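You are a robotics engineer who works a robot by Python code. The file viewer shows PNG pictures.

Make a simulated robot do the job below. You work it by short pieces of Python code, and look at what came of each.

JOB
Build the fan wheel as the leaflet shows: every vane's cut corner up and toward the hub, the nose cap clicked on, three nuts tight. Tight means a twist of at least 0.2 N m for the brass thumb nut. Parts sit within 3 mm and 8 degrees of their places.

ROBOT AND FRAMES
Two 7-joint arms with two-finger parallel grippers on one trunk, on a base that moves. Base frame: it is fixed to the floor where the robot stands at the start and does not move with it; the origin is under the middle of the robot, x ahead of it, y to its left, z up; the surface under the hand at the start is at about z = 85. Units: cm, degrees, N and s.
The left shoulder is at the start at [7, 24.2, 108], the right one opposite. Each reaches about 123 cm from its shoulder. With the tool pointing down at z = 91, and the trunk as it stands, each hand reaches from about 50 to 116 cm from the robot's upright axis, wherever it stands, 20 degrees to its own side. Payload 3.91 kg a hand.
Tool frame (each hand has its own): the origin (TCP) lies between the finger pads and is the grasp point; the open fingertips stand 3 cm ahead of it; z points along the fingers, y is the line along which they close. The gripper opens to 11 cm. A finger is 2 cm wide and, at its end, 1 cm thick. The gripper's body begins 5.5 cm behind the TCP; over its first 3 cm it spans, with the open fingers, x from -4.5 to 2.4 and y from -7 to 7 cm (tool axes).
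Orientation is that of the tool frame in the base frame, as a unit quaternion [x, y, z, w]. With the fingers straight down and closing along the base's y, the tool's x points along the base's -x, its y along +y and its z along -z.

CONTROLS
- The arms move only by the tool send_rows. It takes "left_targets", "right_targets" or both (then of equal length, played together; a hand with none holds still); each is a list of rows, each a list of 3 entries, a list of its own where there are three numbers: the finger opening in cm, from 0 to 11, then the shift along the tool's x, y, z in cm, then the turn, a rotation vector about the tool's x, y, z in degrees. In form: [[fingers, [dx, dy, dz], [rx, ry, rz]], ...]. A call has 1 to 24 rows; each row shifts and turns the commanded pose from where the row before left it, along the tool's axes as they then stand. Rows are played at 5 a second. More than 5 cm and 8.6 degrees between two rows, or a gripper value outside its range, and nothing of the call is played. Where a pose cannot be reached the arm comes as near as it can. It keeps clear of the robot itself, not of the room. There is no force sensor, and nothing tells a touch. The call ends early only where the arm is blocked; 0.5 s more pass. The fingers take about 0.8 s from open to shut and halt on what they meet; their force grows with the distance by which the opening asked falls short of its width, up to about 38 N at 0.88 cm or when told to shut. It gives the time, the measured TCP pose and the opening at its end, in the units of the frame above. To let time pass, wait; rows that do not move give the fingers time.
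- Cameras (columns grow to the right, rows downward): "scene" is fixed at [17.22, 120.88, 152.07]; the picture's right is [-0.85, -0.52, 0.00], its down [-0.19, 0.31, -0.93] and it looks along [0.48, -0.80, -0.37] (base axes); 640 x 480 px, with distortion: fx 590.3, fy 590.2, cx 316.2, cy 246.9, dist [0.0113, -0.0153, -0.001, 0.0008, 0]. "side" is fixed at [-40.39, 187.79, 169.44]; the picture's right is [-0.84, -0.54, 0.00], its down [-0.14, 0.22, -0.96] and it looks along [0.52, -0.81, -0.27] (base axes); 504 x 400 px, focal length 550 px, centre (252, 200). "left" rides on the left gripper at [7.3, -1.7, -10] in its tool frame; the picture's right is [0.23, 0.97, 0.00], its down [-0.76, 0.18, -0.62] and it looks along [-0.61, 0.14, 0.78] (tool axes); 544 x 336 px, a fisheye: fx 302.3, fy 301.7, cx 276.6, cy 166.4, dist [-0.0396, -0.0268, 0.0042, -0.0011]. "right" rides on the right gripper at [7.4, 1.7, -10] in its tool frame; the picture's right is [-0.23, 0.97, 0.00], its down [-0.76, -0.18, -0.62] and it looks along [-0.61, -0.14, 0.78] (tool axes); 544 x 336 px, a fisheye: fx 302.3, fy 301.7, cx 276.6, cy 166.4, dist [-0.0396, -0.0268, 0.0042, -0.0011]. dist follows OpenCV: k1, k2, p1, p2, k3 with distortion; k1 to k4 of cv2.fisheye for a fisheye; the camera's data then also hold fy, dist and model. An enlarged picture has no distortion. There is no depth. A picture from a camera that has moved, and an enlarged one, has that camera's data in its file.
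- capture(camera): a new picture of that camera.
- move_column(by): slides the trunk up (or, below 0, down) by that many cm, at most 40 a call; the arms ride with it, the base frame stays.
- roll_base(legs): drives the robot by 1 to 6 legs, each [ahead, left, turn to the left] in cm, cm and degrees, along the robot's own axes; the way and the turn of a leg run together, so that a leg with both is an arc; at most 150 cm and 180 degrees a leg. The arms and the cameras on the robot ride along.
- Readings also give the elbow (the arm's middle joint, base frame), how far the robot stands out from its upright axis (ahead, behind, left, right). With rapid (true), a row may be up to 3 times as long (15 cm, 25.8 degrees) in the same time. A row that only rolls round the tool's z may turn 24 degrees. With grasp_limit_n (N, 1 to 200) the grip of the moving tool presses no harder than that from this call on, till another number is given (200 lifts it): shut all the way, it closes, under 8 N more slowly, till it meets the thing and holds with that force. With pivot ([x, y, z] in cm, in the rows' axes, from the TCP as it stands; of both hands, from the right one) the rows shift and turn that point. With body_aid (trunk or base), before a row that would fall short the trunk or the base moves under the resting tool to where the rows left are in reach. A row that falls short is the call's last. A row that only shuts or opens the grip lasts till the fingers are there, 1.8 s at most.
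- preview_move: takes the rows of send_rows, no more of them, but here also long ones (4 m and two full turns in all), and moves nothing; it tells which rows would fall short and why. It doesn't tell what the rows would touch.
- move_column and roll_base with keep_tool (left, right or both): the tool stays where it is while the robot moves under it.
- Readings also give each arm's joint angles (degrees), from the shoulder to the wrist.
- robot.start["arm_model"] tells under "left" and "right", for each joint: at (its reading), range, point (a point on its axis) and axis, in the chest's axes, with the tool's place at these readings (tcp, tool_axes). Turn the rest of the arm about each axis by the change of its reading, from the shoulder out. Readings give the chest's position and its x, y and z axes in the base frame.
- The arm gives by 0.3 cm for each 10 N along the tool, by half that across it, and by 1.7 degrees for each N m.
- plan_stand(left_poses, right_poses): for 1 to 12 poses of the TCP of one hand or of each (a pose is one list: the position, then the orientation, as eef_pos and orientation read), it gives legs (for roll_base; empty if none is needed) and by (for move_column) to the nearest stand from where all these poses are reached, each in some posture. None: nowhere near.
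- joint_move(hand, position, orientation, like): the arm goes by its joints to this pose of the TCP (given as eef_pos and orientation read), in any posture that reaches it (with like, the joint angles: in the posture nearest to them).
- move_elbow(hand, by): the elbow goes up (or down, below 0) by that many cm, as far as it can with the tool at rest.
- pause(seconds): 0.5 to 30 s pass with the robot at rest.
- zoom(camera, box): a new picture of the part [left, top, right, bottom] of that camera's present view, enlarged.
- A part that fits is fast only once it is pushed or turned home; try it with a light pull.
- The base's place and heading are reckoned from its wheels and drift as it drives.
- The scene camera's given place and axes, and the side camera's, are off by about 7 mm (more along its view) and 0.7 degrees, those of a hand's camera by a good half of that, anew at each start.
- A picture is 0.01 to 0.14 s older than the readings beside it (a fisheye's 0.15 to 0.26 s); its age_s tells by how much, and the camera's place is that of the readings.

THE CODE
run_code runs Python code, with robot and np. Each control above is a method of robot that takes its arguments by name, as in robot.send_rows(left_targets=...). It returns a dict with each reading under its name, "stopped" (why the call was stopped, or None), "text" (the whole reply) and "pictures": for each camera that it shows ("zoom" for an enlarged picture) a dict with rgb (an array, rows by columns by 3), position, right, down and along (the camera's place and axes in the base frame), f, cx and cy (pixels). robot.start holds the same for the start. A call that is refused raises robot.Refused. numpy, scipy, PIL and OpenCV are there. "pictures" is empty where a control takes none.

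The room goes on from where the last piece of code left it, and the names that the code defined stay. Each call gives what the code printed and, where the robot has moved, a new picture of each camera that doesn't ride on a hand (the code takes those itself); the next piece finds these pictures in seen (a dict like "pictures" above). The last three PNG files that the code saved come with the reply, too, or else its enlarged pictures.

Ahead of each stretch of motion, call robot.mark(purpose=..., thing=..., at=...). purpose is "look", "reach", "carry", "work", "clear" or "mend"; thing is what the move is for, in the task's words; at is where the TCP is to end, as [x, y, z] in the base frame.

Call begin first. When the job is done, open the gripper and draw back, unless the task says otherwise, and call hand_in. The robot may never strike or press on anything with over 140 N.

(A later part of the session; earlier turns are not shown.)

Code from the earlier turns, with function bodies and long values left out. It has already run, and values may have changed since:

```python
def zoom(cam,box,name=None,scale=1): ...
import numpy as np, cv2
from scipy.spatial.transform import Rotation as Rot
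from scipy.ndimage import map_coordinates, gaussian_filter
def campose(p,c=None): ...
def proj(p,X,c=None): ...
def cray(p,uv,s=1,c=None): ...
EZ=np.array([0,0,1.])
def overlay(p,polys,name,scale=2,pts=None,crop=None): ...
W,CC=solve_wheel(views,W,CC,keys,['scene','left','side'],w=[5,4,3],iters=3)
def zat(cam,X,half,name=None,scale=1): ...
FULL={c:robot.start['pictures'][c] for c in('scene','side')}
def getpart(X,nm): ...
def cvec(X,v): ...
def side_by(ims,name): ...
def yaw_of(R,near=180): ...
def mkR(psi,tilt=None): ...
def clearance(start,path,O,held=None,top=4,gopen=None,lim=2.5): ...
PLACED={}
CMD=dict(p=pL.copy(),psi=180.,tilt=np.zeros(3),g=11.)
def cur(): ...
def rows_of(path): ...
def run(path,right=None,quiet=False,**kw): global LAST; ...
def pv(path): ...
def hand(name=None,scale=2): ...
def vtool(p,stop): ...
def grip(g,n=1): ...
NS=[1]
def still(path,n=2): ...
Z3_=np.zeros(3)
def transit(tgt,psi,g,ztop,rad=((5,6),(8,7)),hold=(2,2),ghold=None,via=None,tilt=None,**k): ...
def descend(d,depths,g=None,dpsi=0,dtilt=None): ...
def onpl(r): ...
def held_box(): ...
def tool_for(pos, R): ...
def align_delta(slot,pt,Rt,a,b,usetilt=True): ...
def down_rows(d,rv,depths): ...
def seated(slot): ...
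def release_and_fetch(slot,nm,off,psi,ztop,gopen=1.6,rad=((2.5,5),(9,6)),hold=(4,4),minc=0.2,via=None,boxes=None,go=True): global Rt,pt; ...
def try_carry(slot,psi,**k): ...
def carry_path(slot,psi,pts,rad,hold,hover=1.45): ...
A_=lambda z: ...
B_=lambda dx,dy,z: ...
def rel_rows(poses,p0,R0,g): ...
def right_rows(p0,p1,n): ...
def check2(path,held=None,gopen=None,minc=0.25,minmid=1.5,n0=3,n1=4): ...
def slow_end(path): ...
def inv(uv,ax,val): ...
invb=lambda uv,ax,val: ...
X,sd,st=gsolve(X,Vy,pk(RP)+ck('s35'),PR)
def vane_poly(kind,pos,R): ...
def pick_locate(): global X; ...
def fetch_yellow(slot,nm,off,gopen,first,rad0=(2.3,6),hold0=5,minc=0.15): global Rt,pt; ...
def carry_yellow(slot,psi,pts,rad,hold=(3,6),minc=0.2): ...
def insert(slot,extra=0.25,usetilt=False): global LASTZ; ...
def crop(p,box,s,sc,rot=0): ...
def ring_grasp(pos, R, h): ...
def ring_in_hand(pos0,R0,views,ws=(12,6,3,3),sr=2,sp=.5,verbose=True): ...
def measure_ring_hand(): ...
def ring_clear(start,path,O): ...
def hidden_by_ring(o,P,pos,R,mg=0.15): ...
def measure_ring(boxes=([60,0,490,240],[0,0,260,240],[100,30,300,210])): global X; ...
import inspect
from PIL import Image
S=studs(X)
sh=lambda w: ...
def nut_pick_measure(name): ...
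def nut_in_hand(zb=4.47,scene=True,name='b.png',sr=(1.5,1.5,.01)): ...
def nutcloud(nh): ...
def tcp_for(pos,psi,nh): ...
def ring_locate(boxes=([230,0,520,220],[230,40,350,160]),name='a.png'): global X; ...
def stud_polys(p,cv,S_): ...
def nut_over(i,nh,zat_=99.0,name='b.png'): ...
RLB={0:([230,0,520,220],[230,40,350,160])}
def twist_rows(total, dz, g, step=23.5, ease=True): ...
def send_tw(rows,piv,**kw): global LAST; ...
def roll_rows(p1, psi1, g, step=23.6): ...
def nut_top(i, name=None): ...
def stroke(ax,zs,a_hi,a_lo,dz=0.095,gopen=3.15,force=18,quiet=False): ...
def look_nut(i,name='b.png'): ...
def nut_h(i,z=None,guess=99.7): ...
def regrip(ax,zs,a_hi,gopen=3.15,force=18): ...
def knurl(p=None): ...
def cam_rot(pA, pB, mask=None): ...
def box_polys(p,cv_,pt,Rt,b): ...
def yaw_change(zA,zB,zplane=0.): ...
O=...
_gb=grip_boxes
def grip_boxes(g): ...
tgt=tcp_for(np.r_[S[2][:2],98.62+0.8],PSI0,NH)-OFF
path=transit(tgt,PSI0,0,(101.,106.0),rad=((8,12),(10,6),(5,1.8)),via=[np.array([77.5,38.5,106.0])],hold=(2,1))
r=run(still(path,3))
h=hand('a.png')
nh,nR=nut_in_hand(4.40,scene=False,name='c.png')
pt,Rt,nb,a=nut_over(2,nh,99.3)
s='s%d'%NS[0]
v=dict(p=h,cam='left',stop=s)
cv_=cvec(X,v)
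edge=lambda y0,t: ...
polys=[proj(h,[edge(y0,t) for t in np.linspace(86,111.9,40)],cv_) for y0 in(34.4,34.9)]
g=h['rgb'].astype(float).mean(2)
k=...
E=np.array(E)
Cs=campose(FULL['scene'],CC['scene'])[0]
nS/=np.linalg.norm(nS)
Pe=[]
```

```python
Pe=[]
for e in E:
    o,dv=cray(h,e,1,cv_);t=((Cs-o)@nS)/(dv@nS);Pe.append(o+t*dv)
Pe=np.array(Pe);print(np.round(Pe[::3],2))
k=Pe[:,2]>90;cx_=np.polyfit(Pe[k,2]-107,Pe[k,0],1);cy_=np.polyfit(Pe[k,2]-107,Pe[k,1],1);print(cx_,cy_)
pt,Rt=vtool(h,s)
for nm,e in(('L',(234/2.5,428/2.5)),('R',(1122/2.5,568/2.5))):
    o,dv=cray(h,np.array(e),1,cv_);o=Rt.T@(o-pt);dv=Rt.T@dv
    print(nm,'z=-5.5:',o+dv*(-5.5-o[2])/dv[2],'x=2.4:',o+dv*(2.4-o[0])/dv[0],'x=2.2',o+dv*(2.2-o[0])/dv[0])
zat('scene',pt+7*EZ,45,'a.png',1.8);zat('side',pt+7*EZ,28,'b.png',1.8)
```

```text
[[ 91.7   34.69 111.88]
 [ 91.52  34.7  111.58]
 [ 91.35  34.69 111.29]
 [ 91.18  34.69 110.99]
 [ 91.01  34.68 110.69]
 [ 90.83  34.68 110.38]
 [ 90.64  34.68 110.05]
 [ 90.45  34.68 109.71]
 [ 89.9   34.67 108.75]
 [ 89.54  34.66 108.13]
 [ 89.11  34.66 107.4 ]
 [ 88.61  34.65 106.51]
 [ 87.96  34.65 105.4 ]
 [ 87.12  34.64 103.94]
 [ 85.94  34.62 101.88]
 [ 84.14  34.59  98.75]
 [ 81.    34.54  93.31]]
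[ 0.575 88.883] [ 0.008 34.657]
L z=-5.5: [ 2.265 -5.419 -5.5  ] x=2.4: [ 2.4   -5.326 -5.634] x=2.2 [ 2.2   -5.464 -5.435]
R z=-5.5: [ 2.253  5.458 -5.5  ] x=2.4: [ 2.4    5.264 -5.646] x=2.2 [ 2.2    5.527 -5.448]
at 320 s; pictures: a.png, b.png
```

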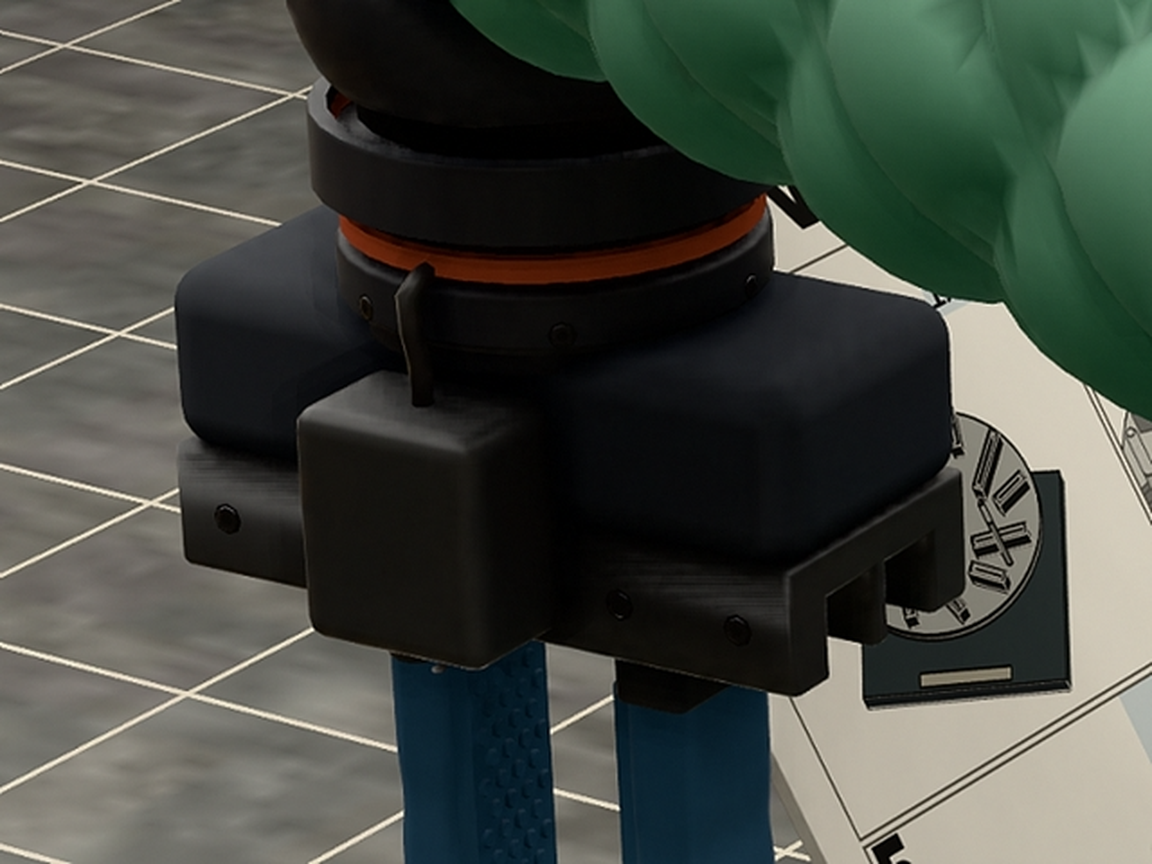

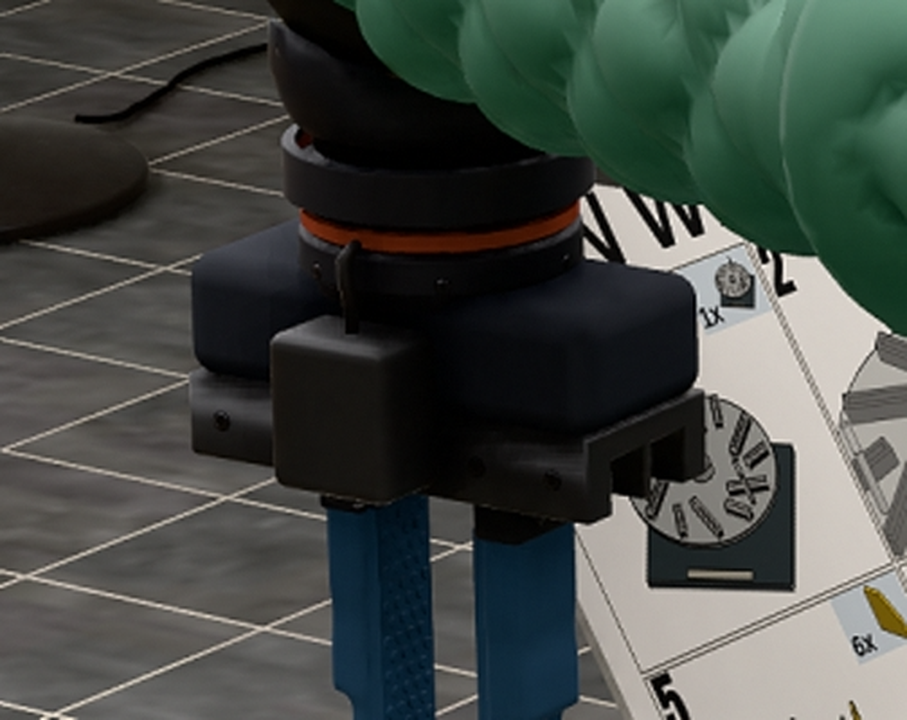

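```python
run(still(descend([-0.02,-0.10],[0.25,0.42]),3))
pt,Rt,nb,a=nut_over(2,nh,99.0)
```

```text
t 320.9 pos [ 86.18  40.03 103.26] psi 273.73 tilt [0.157 0.167] g 2.52 | meas-cmd [ 0.077  0.019 -0.197] q [121.2, 48.5, -121.4, 85.9, 110.3, -84.6, 124.6] stopped None
tool [ 86.062  40.249 103.173] 273.78 [0.338 0.063] vis-cmd [-0.041  0.238 -0.284] sd [0.02  0.024 0.014 0.07  0.055 0.048] {'s83_0:x0': (82, 0.11), 's83_1:x0': (26, 0.42)}
nut bottom (hand) [86.089 40.172 98.772] stud-nut [ 0.118 -0.09 ]
nut at [86.041 40.196 98.664] x [-0.049  0.024 -0.007  0.153  0.168  0.   ] sd [0.061 0.072 0.05  0.238 0.325 0.01 ] [(63, 0.31)]
lateral stud-nut: hand -0.032 scene -0.053 lat [-0.761 -0.649] scene z at hand depth 98.639
at 321 s; pictures: scene, side, b.png
```

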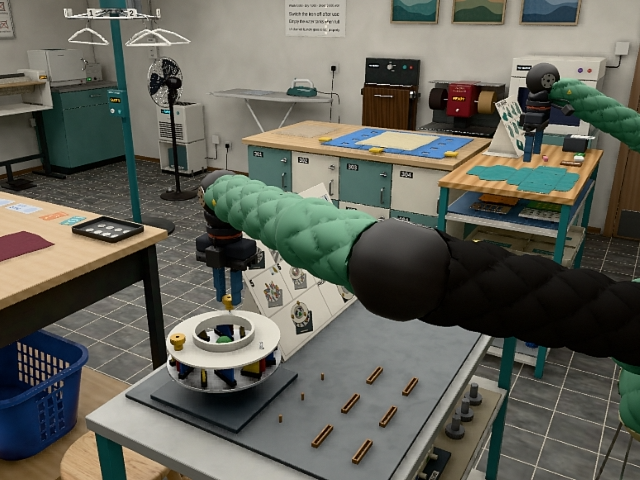

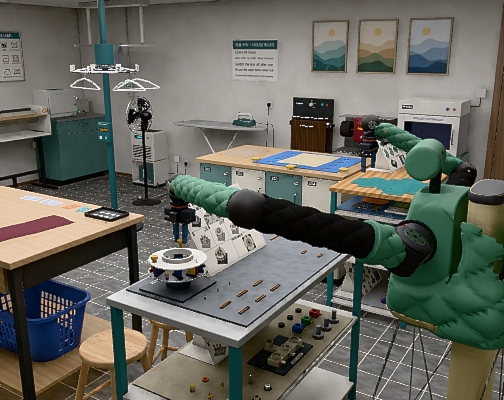

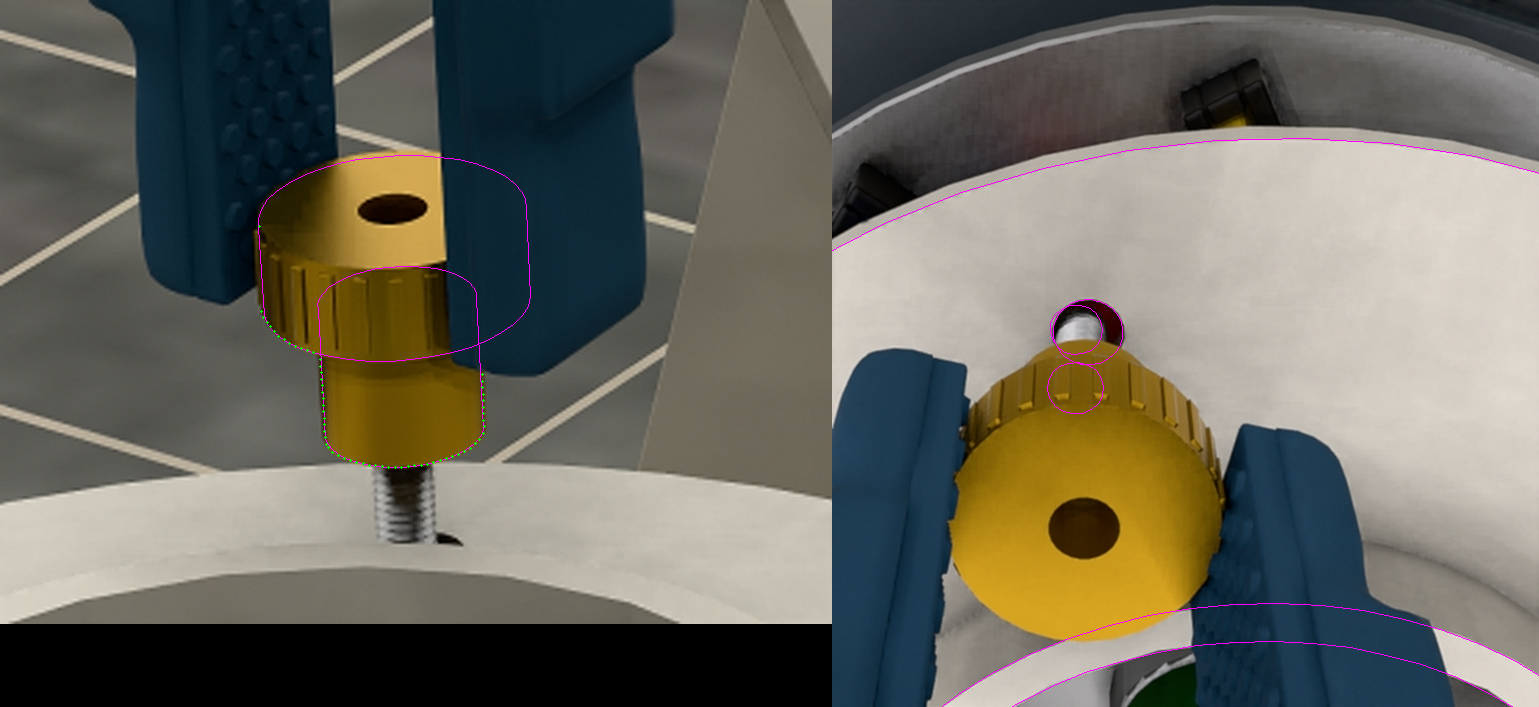

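```python
hh=nut_h(2,zat('scene',np.r_[S[2][:2],99.8],18),101.05)
D=hh-99.945+0.06;print(D)
robot.mark(purpose='carry',thing='brass thumb nut',at=[float(v) for v in CMD['p']+[0.07,-0.04,-D]])
run(still(descend([0.07,-0.04],[0.08,0.35,0.7,D-0.15,D]),3))
print(nut_h(2,guess=99.95))
nh,nR=nut_in_hand(4.40,scene=False,name='c.png')
pt,Rt,nb,a=nut_over(2,nh,98.6)
```

```text
nut top z 100.990  lateral 0.060  size [0.756 0.336]
1.1050000000000018
t 322.6 pos [ 86.2   39.93 102.21] psi 273.73 tilt [0.157 0.167] g 2.52 | meas-cmd [ 0.027 -0.041 -0.142] q [120.5, 48.6, -121.4, 86.1, 109.9, -84.0, 124.7] stopped None
nut top z 100.055  lateral 0.007  size [0.761 0.338]
100.055
nut at [86.237 39.822 97.897] x [ 0.038 -0.149  0.017 -1.548 -0.308  0.   ] sd [0.005 0.005 0.01  0.128 0.167 0.01 ] [(116, 0.22)]
nut in tool [ 0.151 -0.028  4.383] axis in tool [-1.847  0.331]
tool [ 86.131  40.221 102.213] 273.75 [0.315 0.133] vis-cmd [-0.041  0.249 -0.139] sd [0.027 0.023 0.016 0.07  0.065 0.068] {'s85_0:x0': (72, 0.16), 's85_1:x0': (9, 0.28)}
nut bottom (hand) [86.159 40.096 97.83 ] stud-nut [ 0.049 -0.014]
nut at [86.147 40.125 97.75 ] x [-0.012  0.029  0.02  -0.577  0.431  0.   ] sd [0.061 0.071 0.046 0.338 0.372 0.01 ] [(47, 0.2)]
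lateral stud-nut: hand -0.028 scene -0.018 lat [-0.761 -0.649] scene z at hand depth 97.734
at 323 s; pictures: scene, side, c.png, b.png
```

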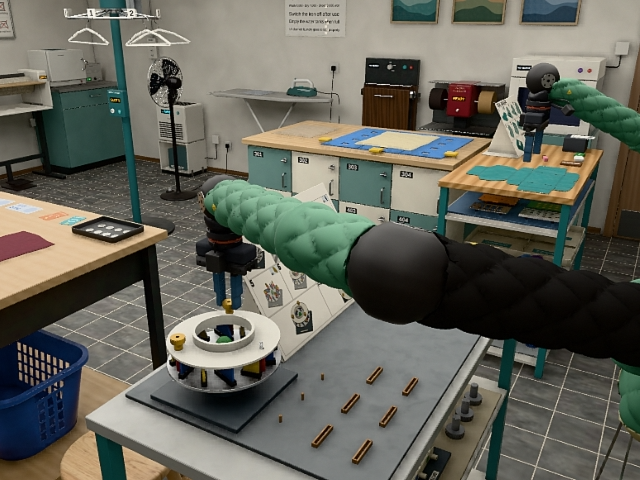

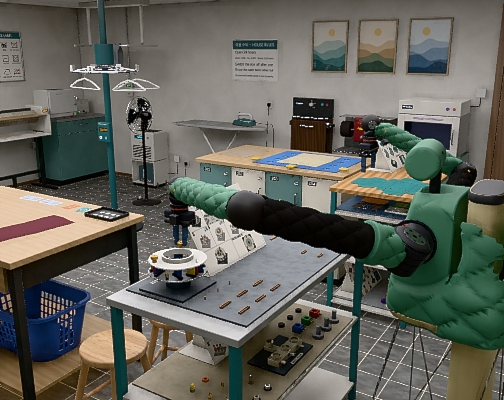

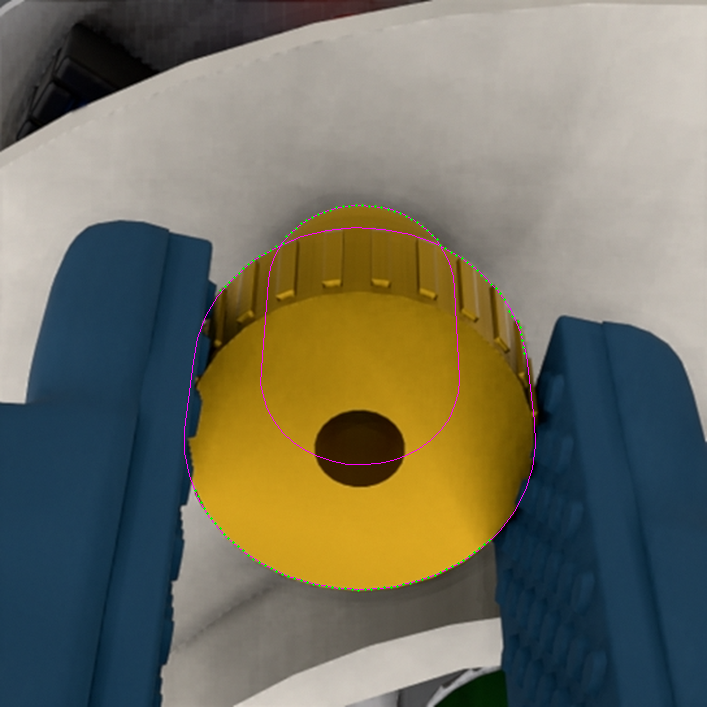

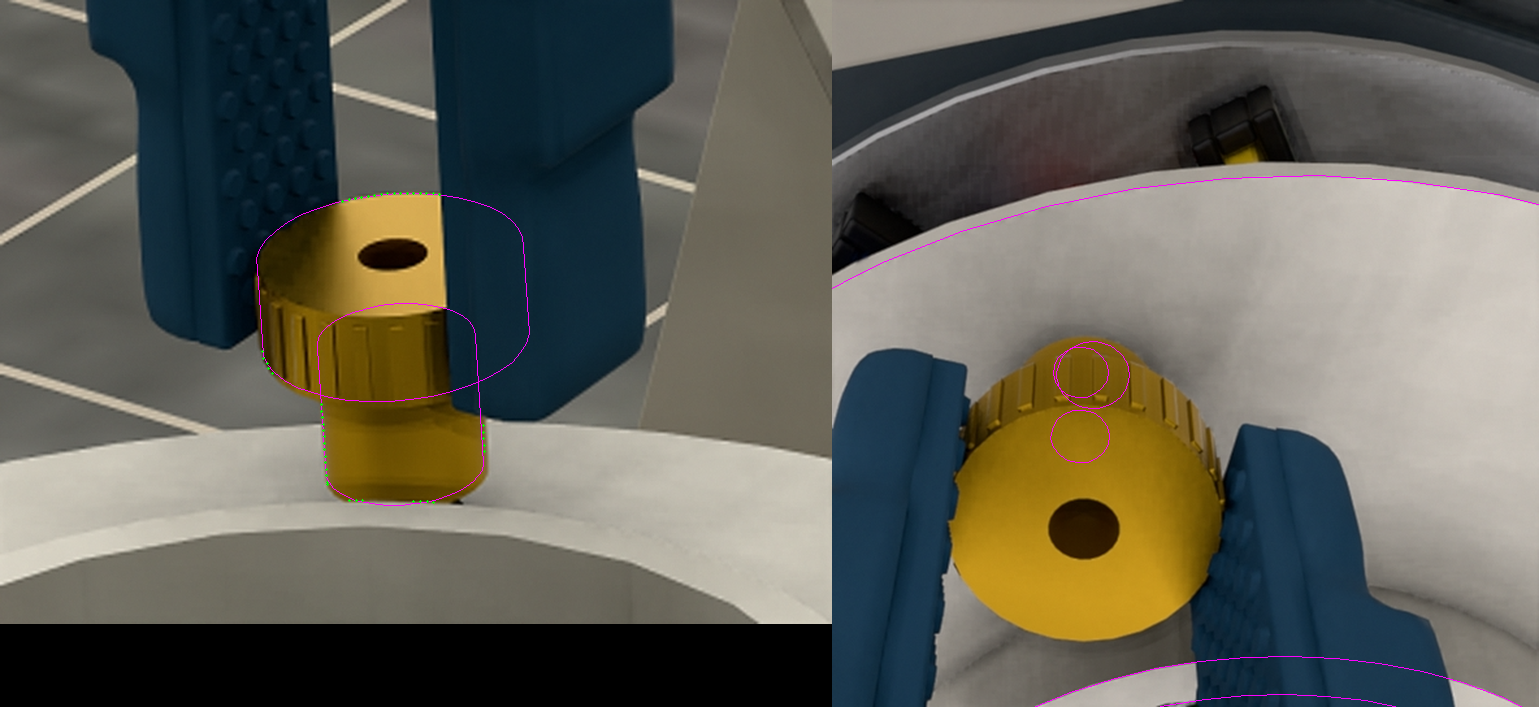

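```python
def leaflet_cloud():
    P=[]
    for z_ in np.r_[np.arange(85.85,104,1.0),np.arange(104,112.3,.2)]:
        x_=88.88+0.575*(z_-107);y0=34.66+0.008*(z_-107)
        for y_ in np.r_[y0,y0-.3,np.arange(y0-.8,-7.7,-1.5)]:
            P+= [[x_,y_,z_],[x_+.45,y_,z_-.25]]
    return np.array(P)
def grip_boxes(g):
    B=_gb(g);B['body']=([-2.3,2.3],[-5.55,5.55],[-10.2,-5.5]);B['cam']=([6.0,10.0],[-3.4,-0.1],[-13.5,-9.2]);B['motor']=([-4.5,0],[-1.7,1.7],[-9.5,-5.5]);return B
LEAN=2.0*np.array([-0.89,-0.46,0])
print('up vector',mkR(274,LEAN)@[0,0,-1])
GT=np.array([0.08,-0.03,2.55]);p0,a0,t0,g0=cur()
GW=p0+mkR(a0,t0)@GT+[0.0,-0.05,-0.2]
def at_grip(Gw,psi,tl,g,Gt): return (Gw-mkR(psi,tl)@Gt,psi,tl,g)
path=[at_grip(GW+0.08*EZ,a0,t0,0,GT),at_grip(GW,a0,t0,0,GT),at_grip(GW,a0-6,LEAN/2,0,GT),at_grip(GW,a0-14,LEAN,0,GT)]
aa=np.r_[np.linspace(a0-14,-12,13)[1:],-24]
path+=[at_grip(GW-0.075*EZ*(a0-14-a_)/(a0+10),a_,LEAN,0,GT) for a_ in aa]
dv=np.array([86.13,40.16,102.21])-p0   # seen minus commanded, here
dv[2]=-0.14
LC={'l':leaflet_cloud()}
for w in path: 
    w2=(w[0]+dv,)+w[1:];print(round(w[1]),np.round(w2[0],2),clearance(w2,[w2],LC,gopen=2.5,lim=4))
sh2=lambda w:(w[0]+dv,)+tuple(w[1:])
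fine=[sh2(at_grip(GW-.075*EZ,a_,LEAN,0,GT)) for a_ in np.arange(260,-25,-2.)]
print(clearance(fine[0],fine,LC,gopen=2.5),clearance(fine[0],fine,{'ring':O['put_ring']},gopen=2.5))
print(pv(path))
```

```text
up vector [-0.016  0.031  0.999]
274 [ 86.13  40.11 102.09] [('l', (1.01, 'cam', 0))]
274 [ 86.13  40.11 102.01] [('l', (0.97, 'cam', 0))]
268 [ 86.12  40.15 102.01] [('l', (1.58, 'wrist', 0))]
260 [ 86.11  40.2  102.01] [('l', (2.07, 'wrist', 0))]
237 [ 86.14  40.19 102.  ] [('l', (0.78, 'body', 0))]
215 [ 86.17  40.18 102.  ] [('l', (0.9, 'body', 0))]
192 [ 86.2   40.16 101.99] [('l', (0.65, 'body', 0))]
169 [ 86.21  40.13 101.99] [('l', (1.6, 'body', 0))]
147 [ 86.21  40.09 101.98] [('l', (1.73, 'motor', 0))]
124 [ 86.19  40.06 101.98] [('l', (1.79, 'motor', 0))]
101 [ 86.17  40.04 101.97] [('l', (1.56, 'motor', 0))]
79 [ 86.14  40.03 101.97] [('l', (2.07, 'wrist', 0))]
56 [ 86.1   40.03 101.96] [('l', (0.53, 'body', 0))]
33 [ 86.07  40.04 101.95] [('l', (0.84, 'body', 0))]
11 [ 86.05  40.07 101.95] [('l', (0.54, 'body', 0))]
-12 [ 86.04  40.1  101.94] [('l', (1.82, 'body', 0))]
-24 [ 86.04  40.12 101.93] [('l', (2.45, 'fing+', 0))]
[('l', (0.4, 'body', 104))] [('ring', (0.37, 'tip+', 13))]
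every row is in reach
at 323 s; pictures: scene, side
```

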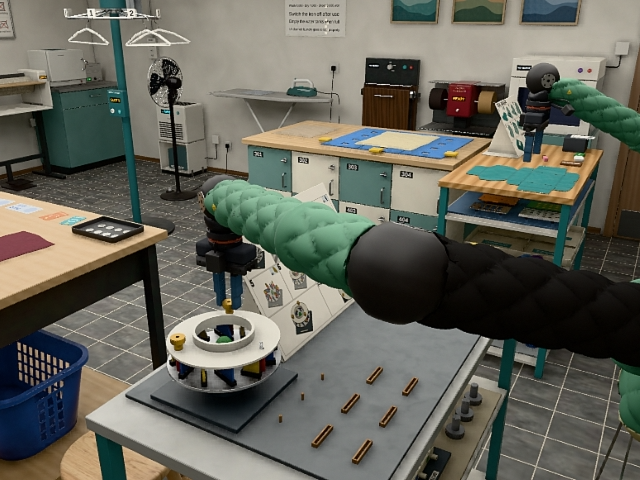

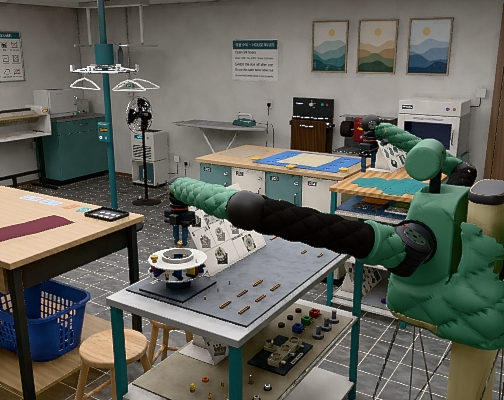

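```python
robot.mark(purpose='work',thing='brass thumb nut',at=[float(v) for v in path[-1][0]])
r=run(path)
print(r["left joints allow a turn about the tool's z of"])
print(nut_h(2,guess=99.9))
p,z=look_nut(2)
hand('a.png')
```

```text
t 326.4 pos [ 86.06  40.24 102.01] psi -23.76 tilt [-1.309 -0.661] g 2.37 | meas-cmd [-0.022  0.312 -0.064] q [108.0, 52.4, -102.0, 86.4, 101.3, -91.4, -170.5] stopped None
[0.0, -350.0]
nut top z 99.870  lateral 0.014  size [0.747 0.338]
99.87
at 326 s; pictures: scene, side, b.png, a.png
```

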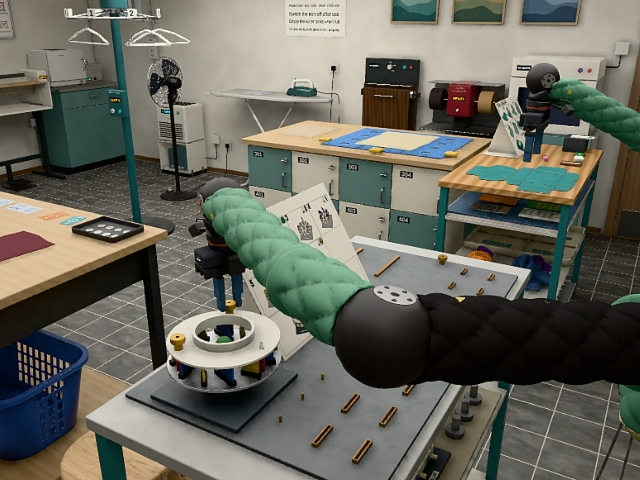

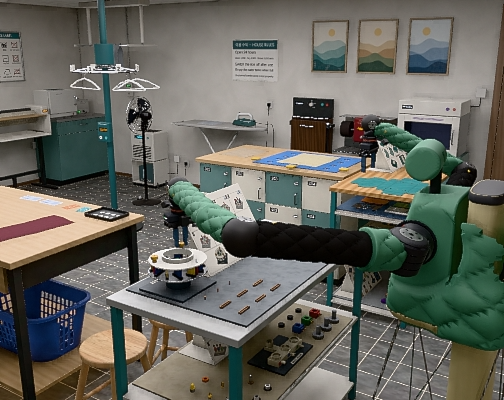

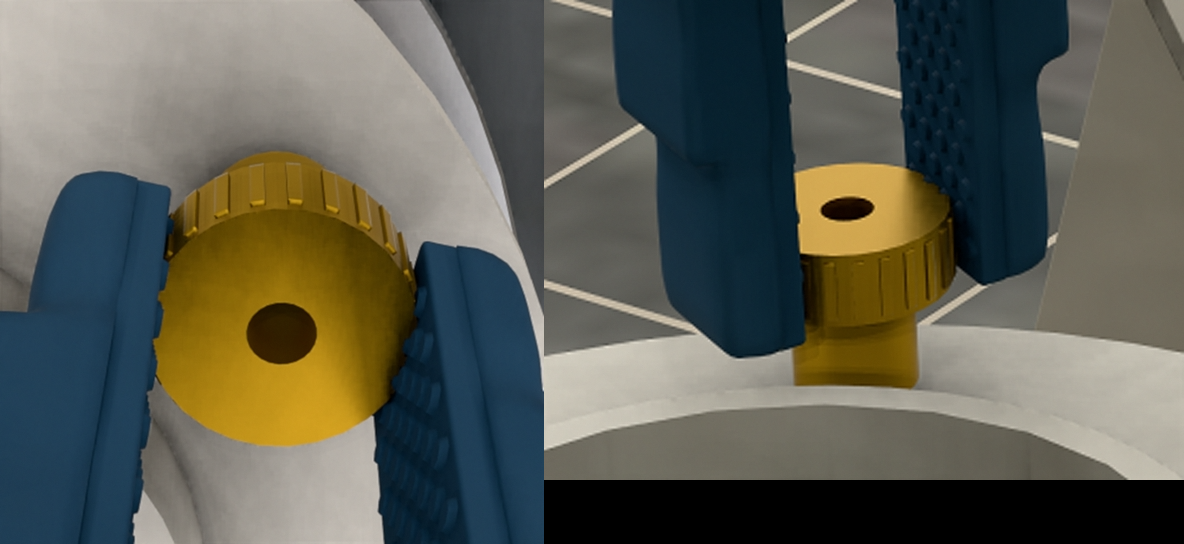

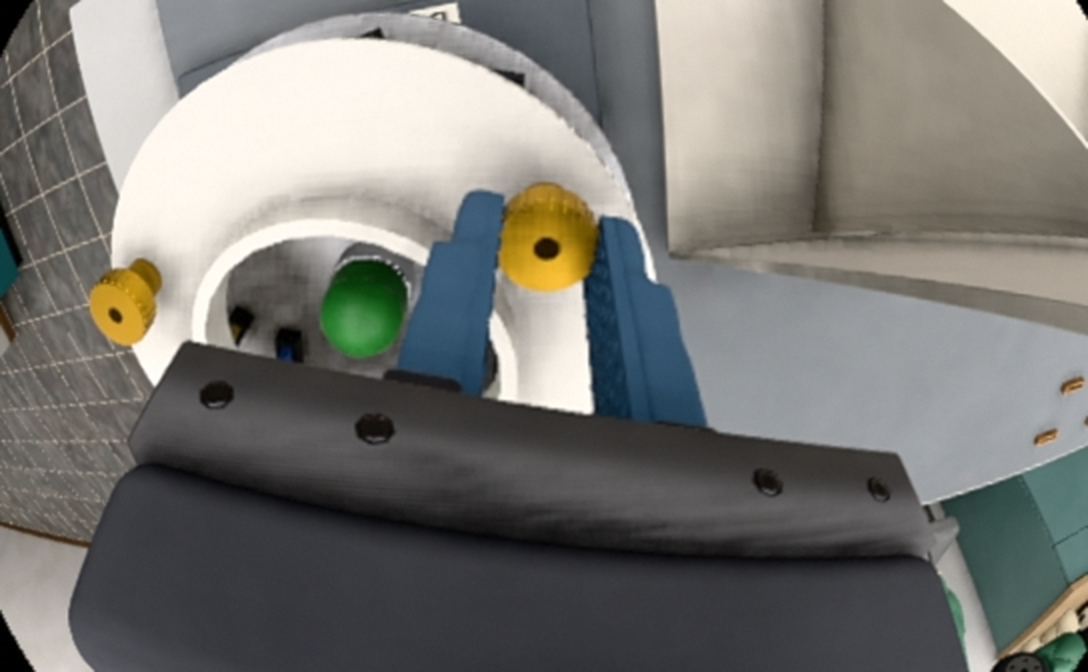

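```python
AX2=np.array([86.11,40.07])
fine=[(np.r_[AX2+[0.06,0.06],101.92],a_,LEAN,3.15) for a_ in np.arange(274,-25,-2.)]
print(clearance(fine[0],fine,LC,gopen=3.15),clearance(fine[0],fine,{'ring':O['put_ring']},gopen=3.15))
hp=99.87
for zs in(102.16,102.13,102.10):
    r=stroke(AX2,zs,274,-23.5,dz=0.08);hh=nut_h(2,guess=hp-.08)
    if hh is None or abs(hp-hh-0.083)>0.02: print('unexpected');break
    hp=hh
p,z=look_nut(2)
```

```text
[('l', (0.45, 'body', 21))] [('ring', (0.14, 'tip-', 133))]
t 334.2 pos [ 86.15  40.18 101.95] psi -23.75 tilt [-1.781 -0.679] g 2.51 | meas-cmd [ 0.04  0.11 -0.13] q [106.6, 52.7, -100.4, 86.5, 100.8, -91.7, -170.6] stopped None
nut top z 99.785  lateral 0.010  size [0.748 0.339]
t 342.0 pos [ 86.16  40.04 101.7 ] psi -23.77 tilt [-1.83  -0.903] g 2.32 | meas-cmd [ 0.05 -0.03 -0.35] q [107.6, 52.7, -101.5, 86.5, 101.3, -91.1, -170.6] stopped None
nut top z 99.705  lateral 0.009  size [0.748 0.339]
t 349.6 pos [ 86.12  40.03 101.7 ] psi -23.53 tilt [-1.58  -0.841] g 2.51 | meas-cmd [ 0.01 -0.04 -0.32] q [107.4, 52.6, -101.5, 86.5, 101.1, -91.1, -170.5] stopped None
nut top z 99.620  lateral 0.006  size [0.749 0.339]
at 350 s; pictures: scene, side, b.png
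```

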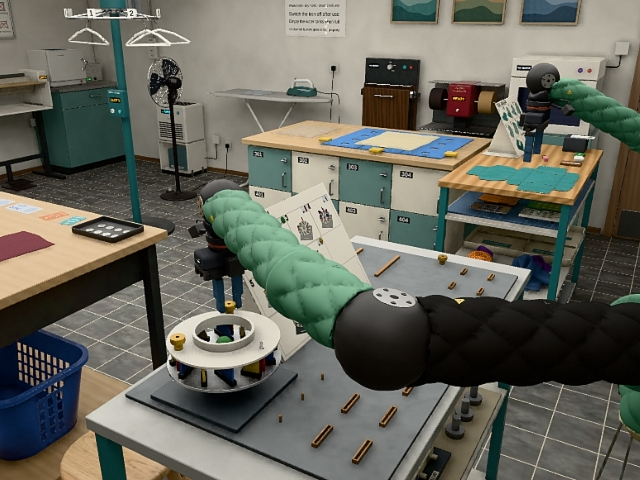

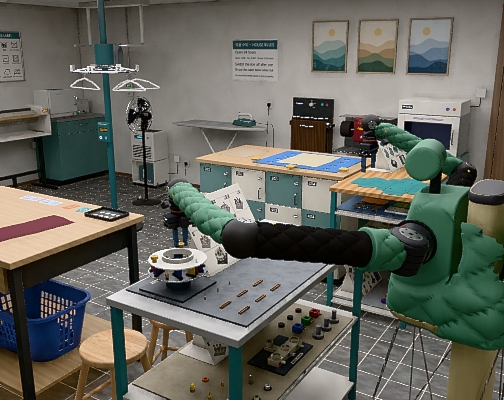

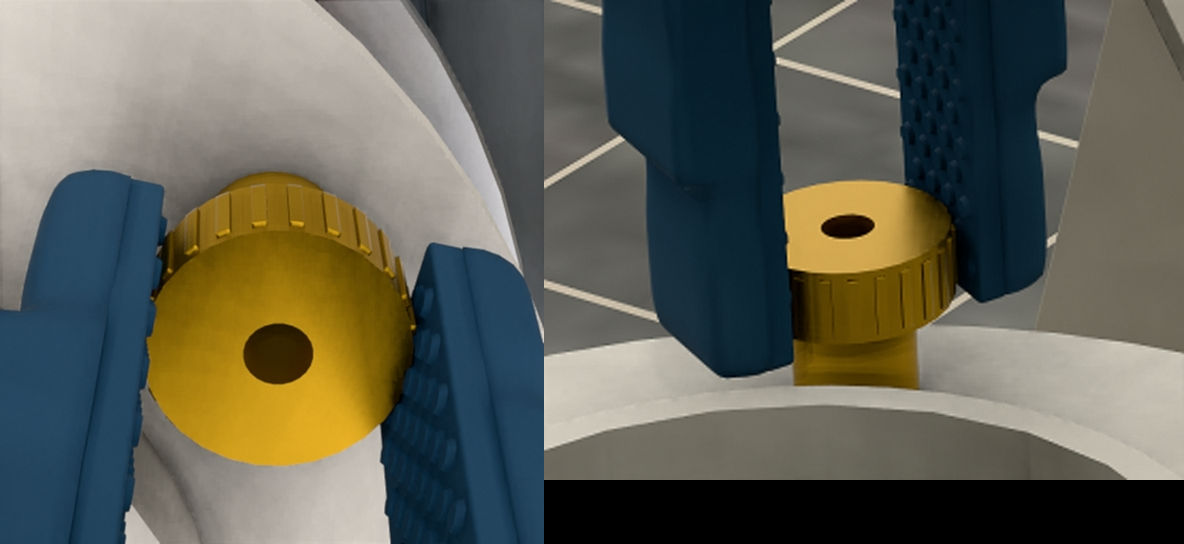

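```python
robot.mark(purpose='work',thing='brass thumb nut',at=[float(AX2[0]),float(AX2[1]),102.2])
regrip(AX2,102.26,274,force=20)
k0,c0,p0_=knurl();print('knurl',k0,c0)
assert c0[2]<4.95
run(still(roll_rows(np.r_[AX2,102.2],274-240,0),1))
k1,c1,p1_=knurl();print('knurl',k1,c1,nut_h(2))
z1=zat('scene',np.r_[S[2][:2],98.6],18)
side_by([Image.fromarray(q['rgb']) for q in(p0_,p1_,z1)],'b.png')
```

```text
t 354.3 pos [ 86.15  40.11 101.78] psi 273.72 tilt [-1.76  -0.705] g 2.51 | meas-cmd [ 0.04  0.04 -0.48] q [119.7, 49.6, -120.5, 86.4, 110.2, -82.6, 124.4] stopped None
knurl 6.818765527181053 [ 0.048 -0.008  4.397]
t 357.3 pos [ 86.27  40.06 101.78] psi 33.97 tilt [-1.51  -0.941] g 2.5 | meas-cmd [ 0.16 -0.01 -0.42] q [109.2, 52.4, -104.1, 86.5, 102.1, -90.0, -113.1] stopped None
nut top z 99.870  lateral -0.428  size [0.028 0.028]
knurl 0.22468884462895652 [-0.037 -0.081  4.439] 99.87
at 357 s; pictures: scene, side, b.png
```

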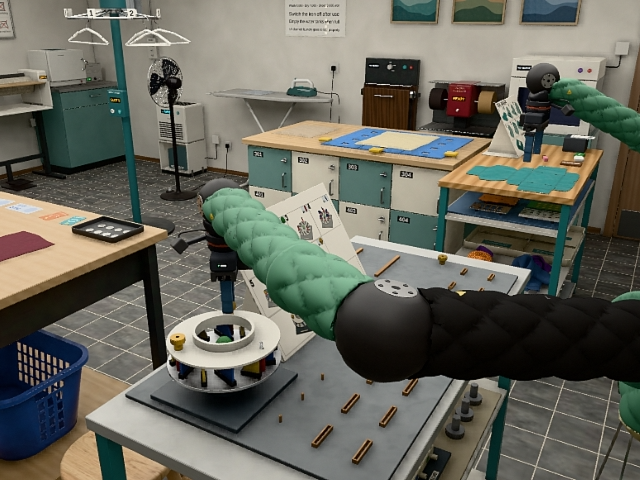

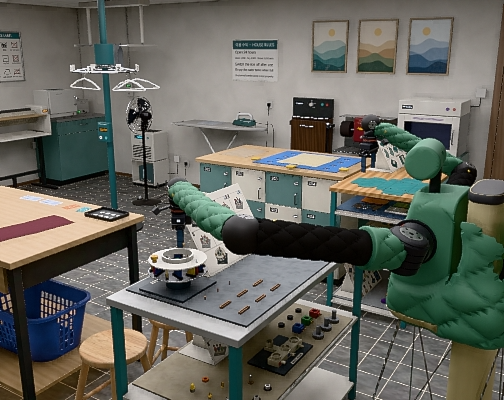

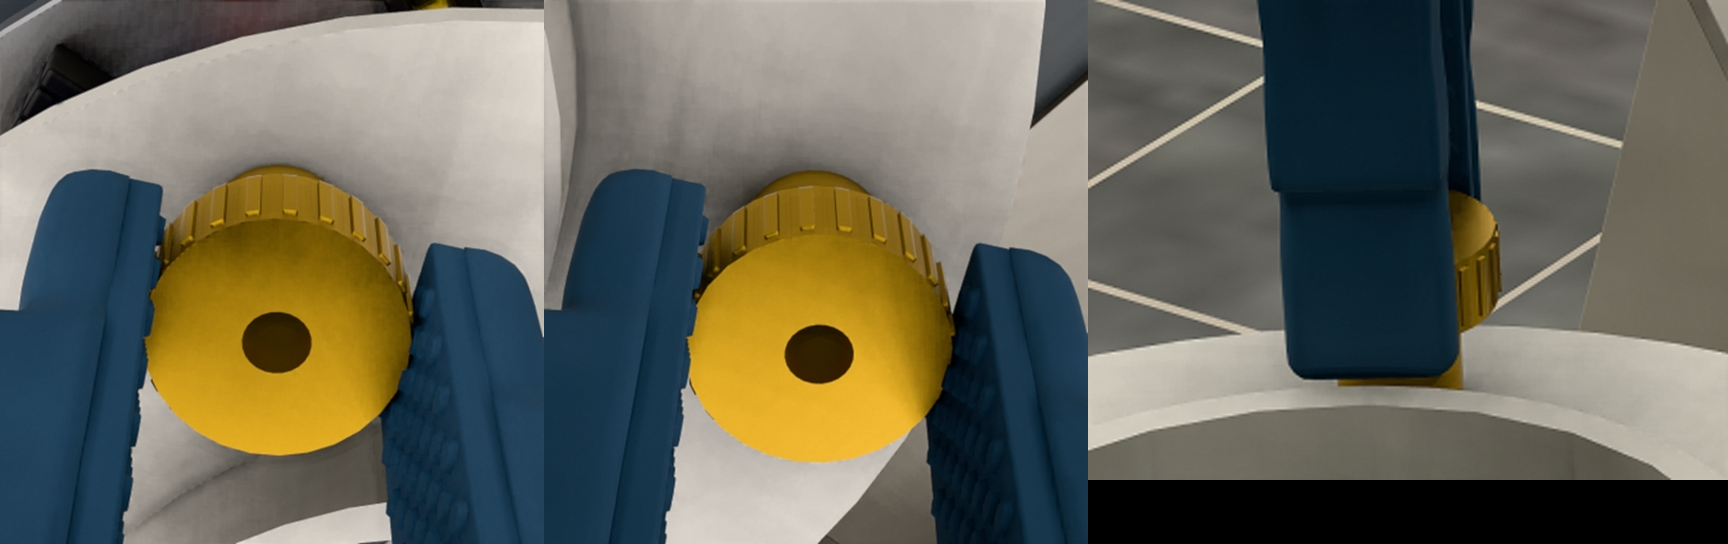

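```python
p0,a0,t0,g0=cur()
P=grip(0,1)+[(p0,a0-d_,t0,0) for d_ in(5,13,21,29,36,42,46,46,46)]
r=run(P,grasp_limit_n=200)
print('lag',yaw_of(Rot.from_quat(r['left_orientation']).as_matrix(),CMD['psi'])-CMD['psi'])
zA=zoom('left',[0,0,200,200])
k2,c2,p2_=knurl();print('knurl',k2,c2,nut_h(2))
z2=zat('scene',np.r_[S[2][:2],98.6],18)
side_by([Image.fromarray(q['rgb']) for q in(p1_,p2_,z2)],'b.png')
```

```text
t 359.5 pos [ 86.06  40.04 101.68] psi -11.81 tilt [-1.564 -0.644] g 2.48 | meas-cmd [-0.05 -0.03 -0.52] q [107.6, 52.5, -101.6, 86.4, 101.1, -91.4, -158.4] stopped None
lag 0.19146614896411052
nut top z 99.565  lateral 0.007  size [0.762 0.339]
knurl -6.894678952044188 [ 0.034 -0.061  4.424] 99.565
at 359 s; pictures: scene, side, b.png
```

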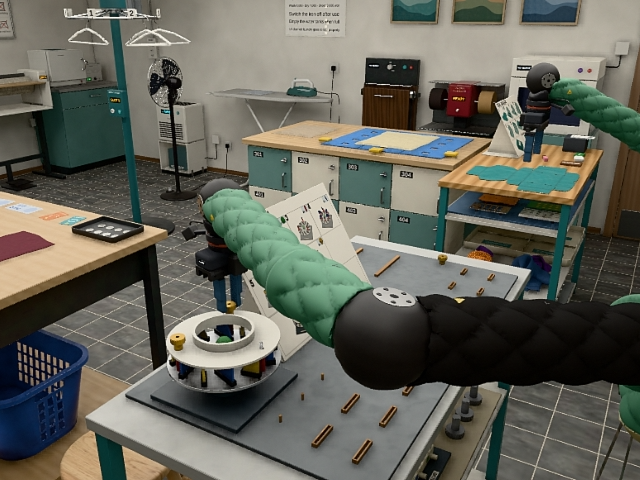

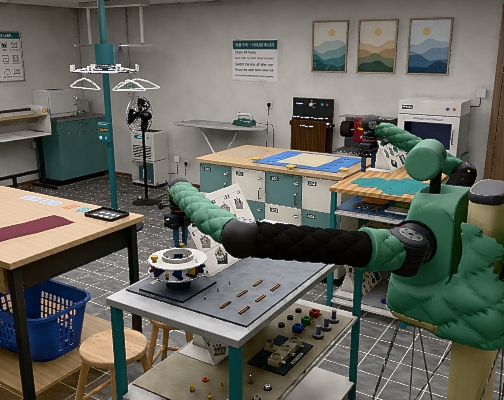

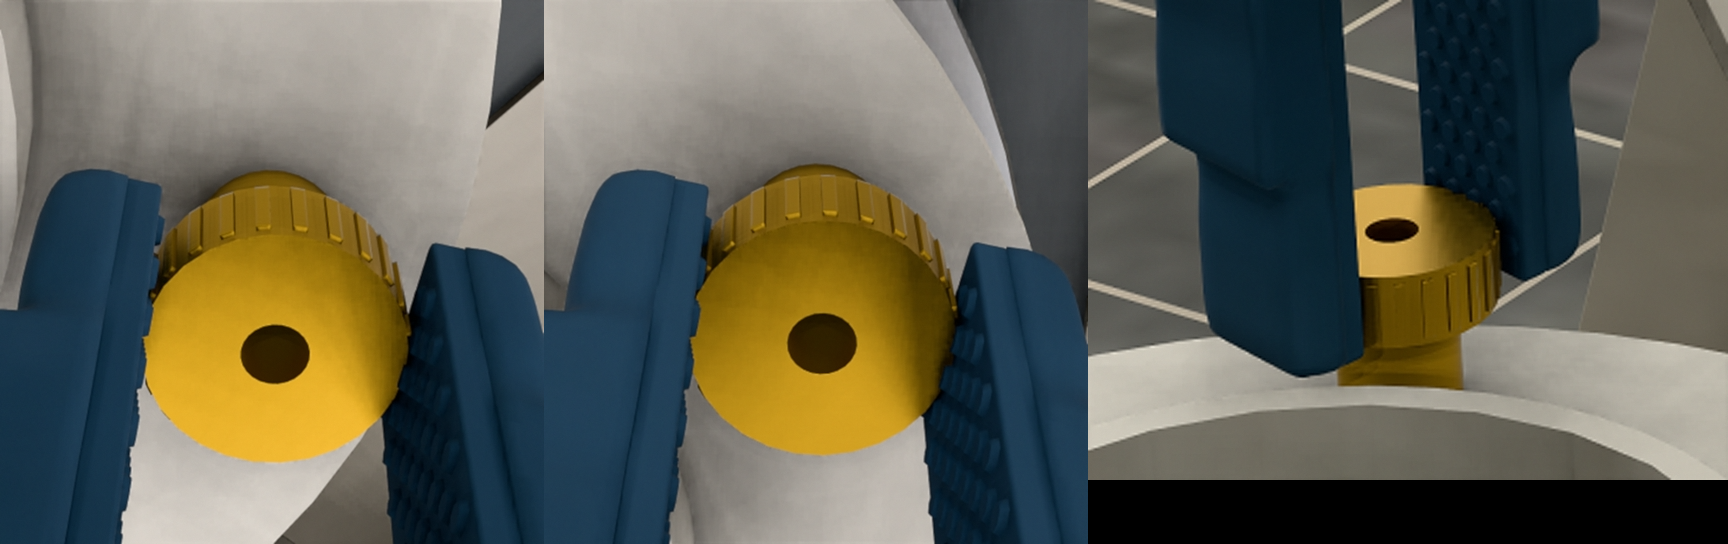

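```python
robot.mark(purpose='clear',thing='brass thumb nut',at=[float(v) for v in CMD['p']])
zA=zoom('left',[0,20,90,150]);hA=hand()
r=run(grip(2.95,2))
zB=zoom('left',[0,20,90,150]);hB=hand()
yaw_change(zA,zB)
print(nut_h(2))
side_by([Image.fromarray(q['rgb']) for q in(zA,zB,zat('scene',np.r_[S[2][:2],98.6],18))],'b.png')
print(rows_of(roll_rows(CMD['p']-0.08*EZ,200,3))[:3])
```

```text
t 360.4 pos [ 86.06  40.07 101.63] psi -12.16 tilt [-1.831 -0.958] g 3.0 | meas-cmd [-0.05  0.   -0.57] q [107.5, 52.7, -101.4, 86.6, 101.2, -91.1, -159.0] stopped None
camera turned (base axes) [-0.202  0.086 -0.769] n 166 of 267
nut top z 99.565  lateral 0.006  size [0.762 0.353]
99.565
[[3.0, [-0.00010035074884256055, -0.00012246347777428946, 0.004525533162153946], [-1.6444287046166485e-17, -5.1301362567234724e-17, -12.000000000000002]], [3.0, [-0.00014236350032422544, -0.0002754424245403495, 0.008862502442550884], [8.909822365917229e-17, -5.939861295880061e-17, -23.500000000000007]], [3.0, [-2.072347186908402e-05, -0.00030936456354101573, 0.008862502442550884], [1.8184265190391256e-18, 1.146668612727404e-16, -23.500000000000004]]]
at 360 s; pictures: scene, side, b.png
```

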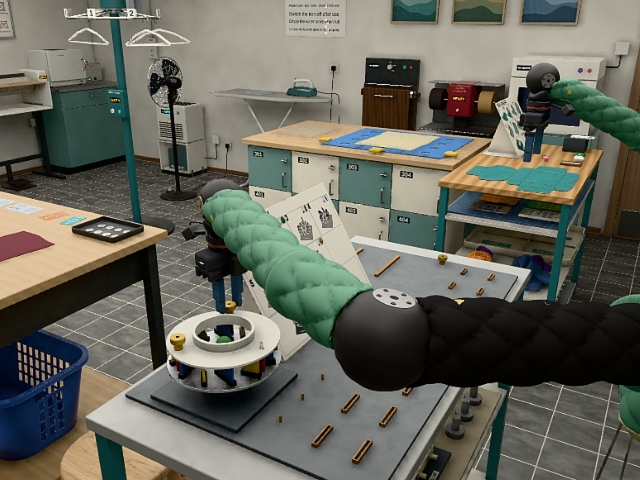

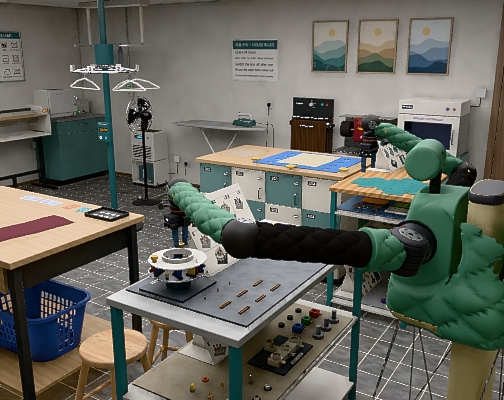

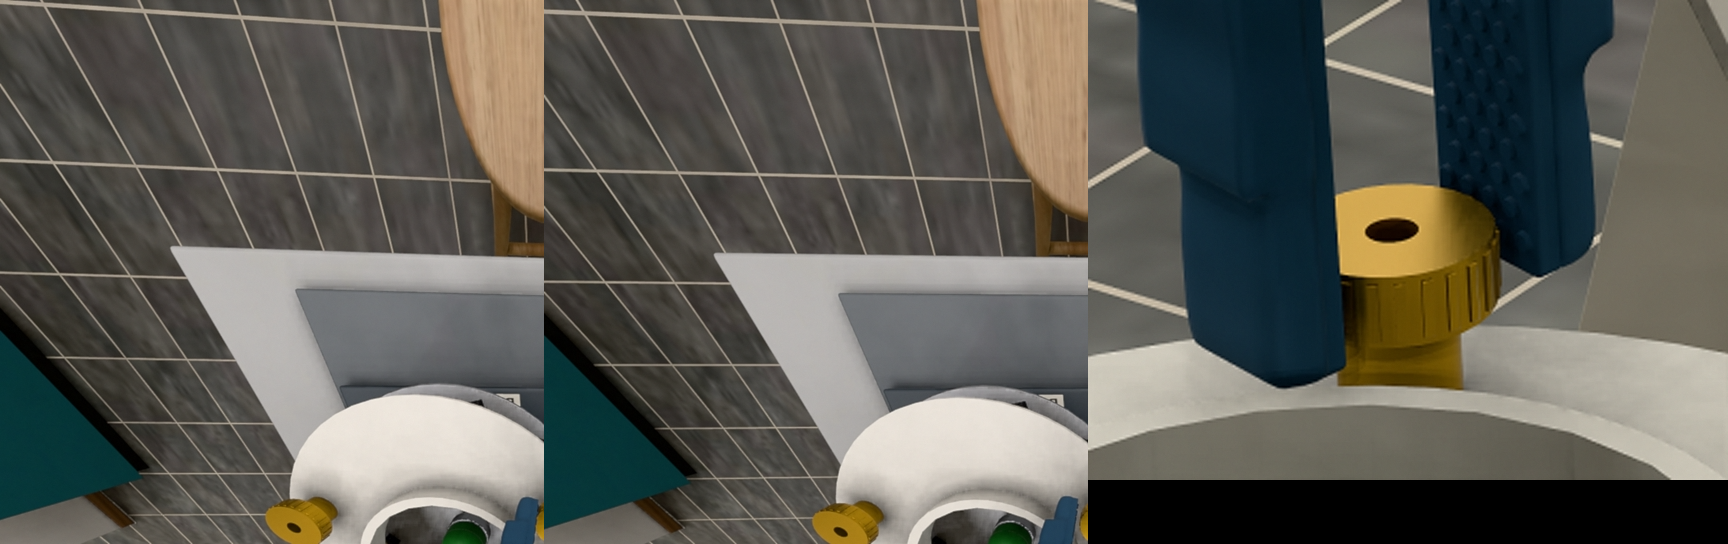

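```python
CMD['p']=CMD['p']+[-0.08,-0.05,-0.52]
OFF=np.array([0.03,0.05,0.])
PLACED['nut2']=(np.r_[S[2][:2],97.16],0)
N3=getpart(X,'nut3')[0];ZG=N3[2]+1.45+3.02
tgt=np.r_[N3[:2]+[-0.08,-0.1],ZG+2.15]
path=transit(tgt,150,4.0,(105.6,102.),rad=((2.1,4),(5,10),(14,8)),via=[np.array([76.5,39.0,105.8])],hold=(1,1),ghold=(3,3),tilt=Z3_)
for w in path: print(np.round(w[0],2),round(w[1],1),np.round(w[2],1),round(w[3],2))
check2(path,minc=0.05)
```

```text
[ 86.03  40.02 103.17] -11.4 [-1.8 -0.9  0. ] 2.95
[ 85.13  39.92 105.04] -8.8 [-1.7 -0.9  0. ] 2.95
[ 82.17  39.61 105.68] -4.8 [-1.7 -0.9  0. ] 2.96
[ 79.06  38.62 105.71] 0.1 [-1.6 -0.9  0. ] 2.97
[ 76.84  35.52 105.6 ] 6.3 [-1.6 -0.8  0. ] 3.0
[ 75.6   31.13 105.38] 14.3 [-1.5 -0.8  0. ] 3.05
[ 75.    26.81 105.16] 22.6 [-1.4 -0.7  0. ] 3.1
[ 74.5   22.71 104.94] 30.9 [-1.3 -0.7  0. ] 3.16
[ 74.02  18.78 104.73] 39.1 [-1.2 -0.6  0. ] 3.23
[ 73.55  14.96 104.53] 47.4 [-1.1 -0.6  0. ] 3.29
[ 73.09  11.22 104.34] 55.7 [-1.  -0.5  0. ] 3.36
[ 72.63   7.53 104.14] 63.9 [-0.9 -0.5  0. ] 3.43
[ 72.18   3.85 103.95] 72.2 [-0.9 -0.4  0. ] 3.5
[ 71.73   0.16 103.75] 80.5 [-0.8 -0.4  0. ] 3.57
[ 71.27  -3.57 103.56] 88.7 [-0.7 -0.3  0. ] 3.64
[ 70.8   -7.37 103.36] 97.0 [-0.6 -0.3  0. ] 3.71
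[ 70.33 -11.27 103.15] 105.3 [-0.5 -0.3  0. ] 3.77
[ 69.83 -15.32 102.94] 113.6 [-0.4 -0.2  0. ] 3.84
[ 69.3  -19.59 102.7 ] 121.8 [-0.3 -0.2  0. ] 3.89
[ 68.75 -24.08 102.16] 130.0 [-0.2 -0.1  0. ] 3.94
[ 68.22 -28.41 100.81] 137.4 [-0.1 -0.1  0. ] 3.98
[ 67.82 -31.68  98.3 ] 143.5 [-0.1 -0.   0. ] 4.0
[ 67.66 -32.96  95.44] 147.6 [-0. -0.  0.] 4.0
[ 67.64 -33.09  93.38] 150.0 [-0. -0.  0.] 4.0
[ 67.64 -33.09  92.42] 150.0 [0. 0. 0.] 4.0
25 rows; clearance [('put_nut2', (0.06, 'tip-', 0)), ('put_ring', (0.59, 'tip-', 0)), ('stud2', (1.14, 'tip-', 0)), ('nut3', (1.39, 'tip+', 24))]
   mid []
at 360 s; pictures: scene, side
```

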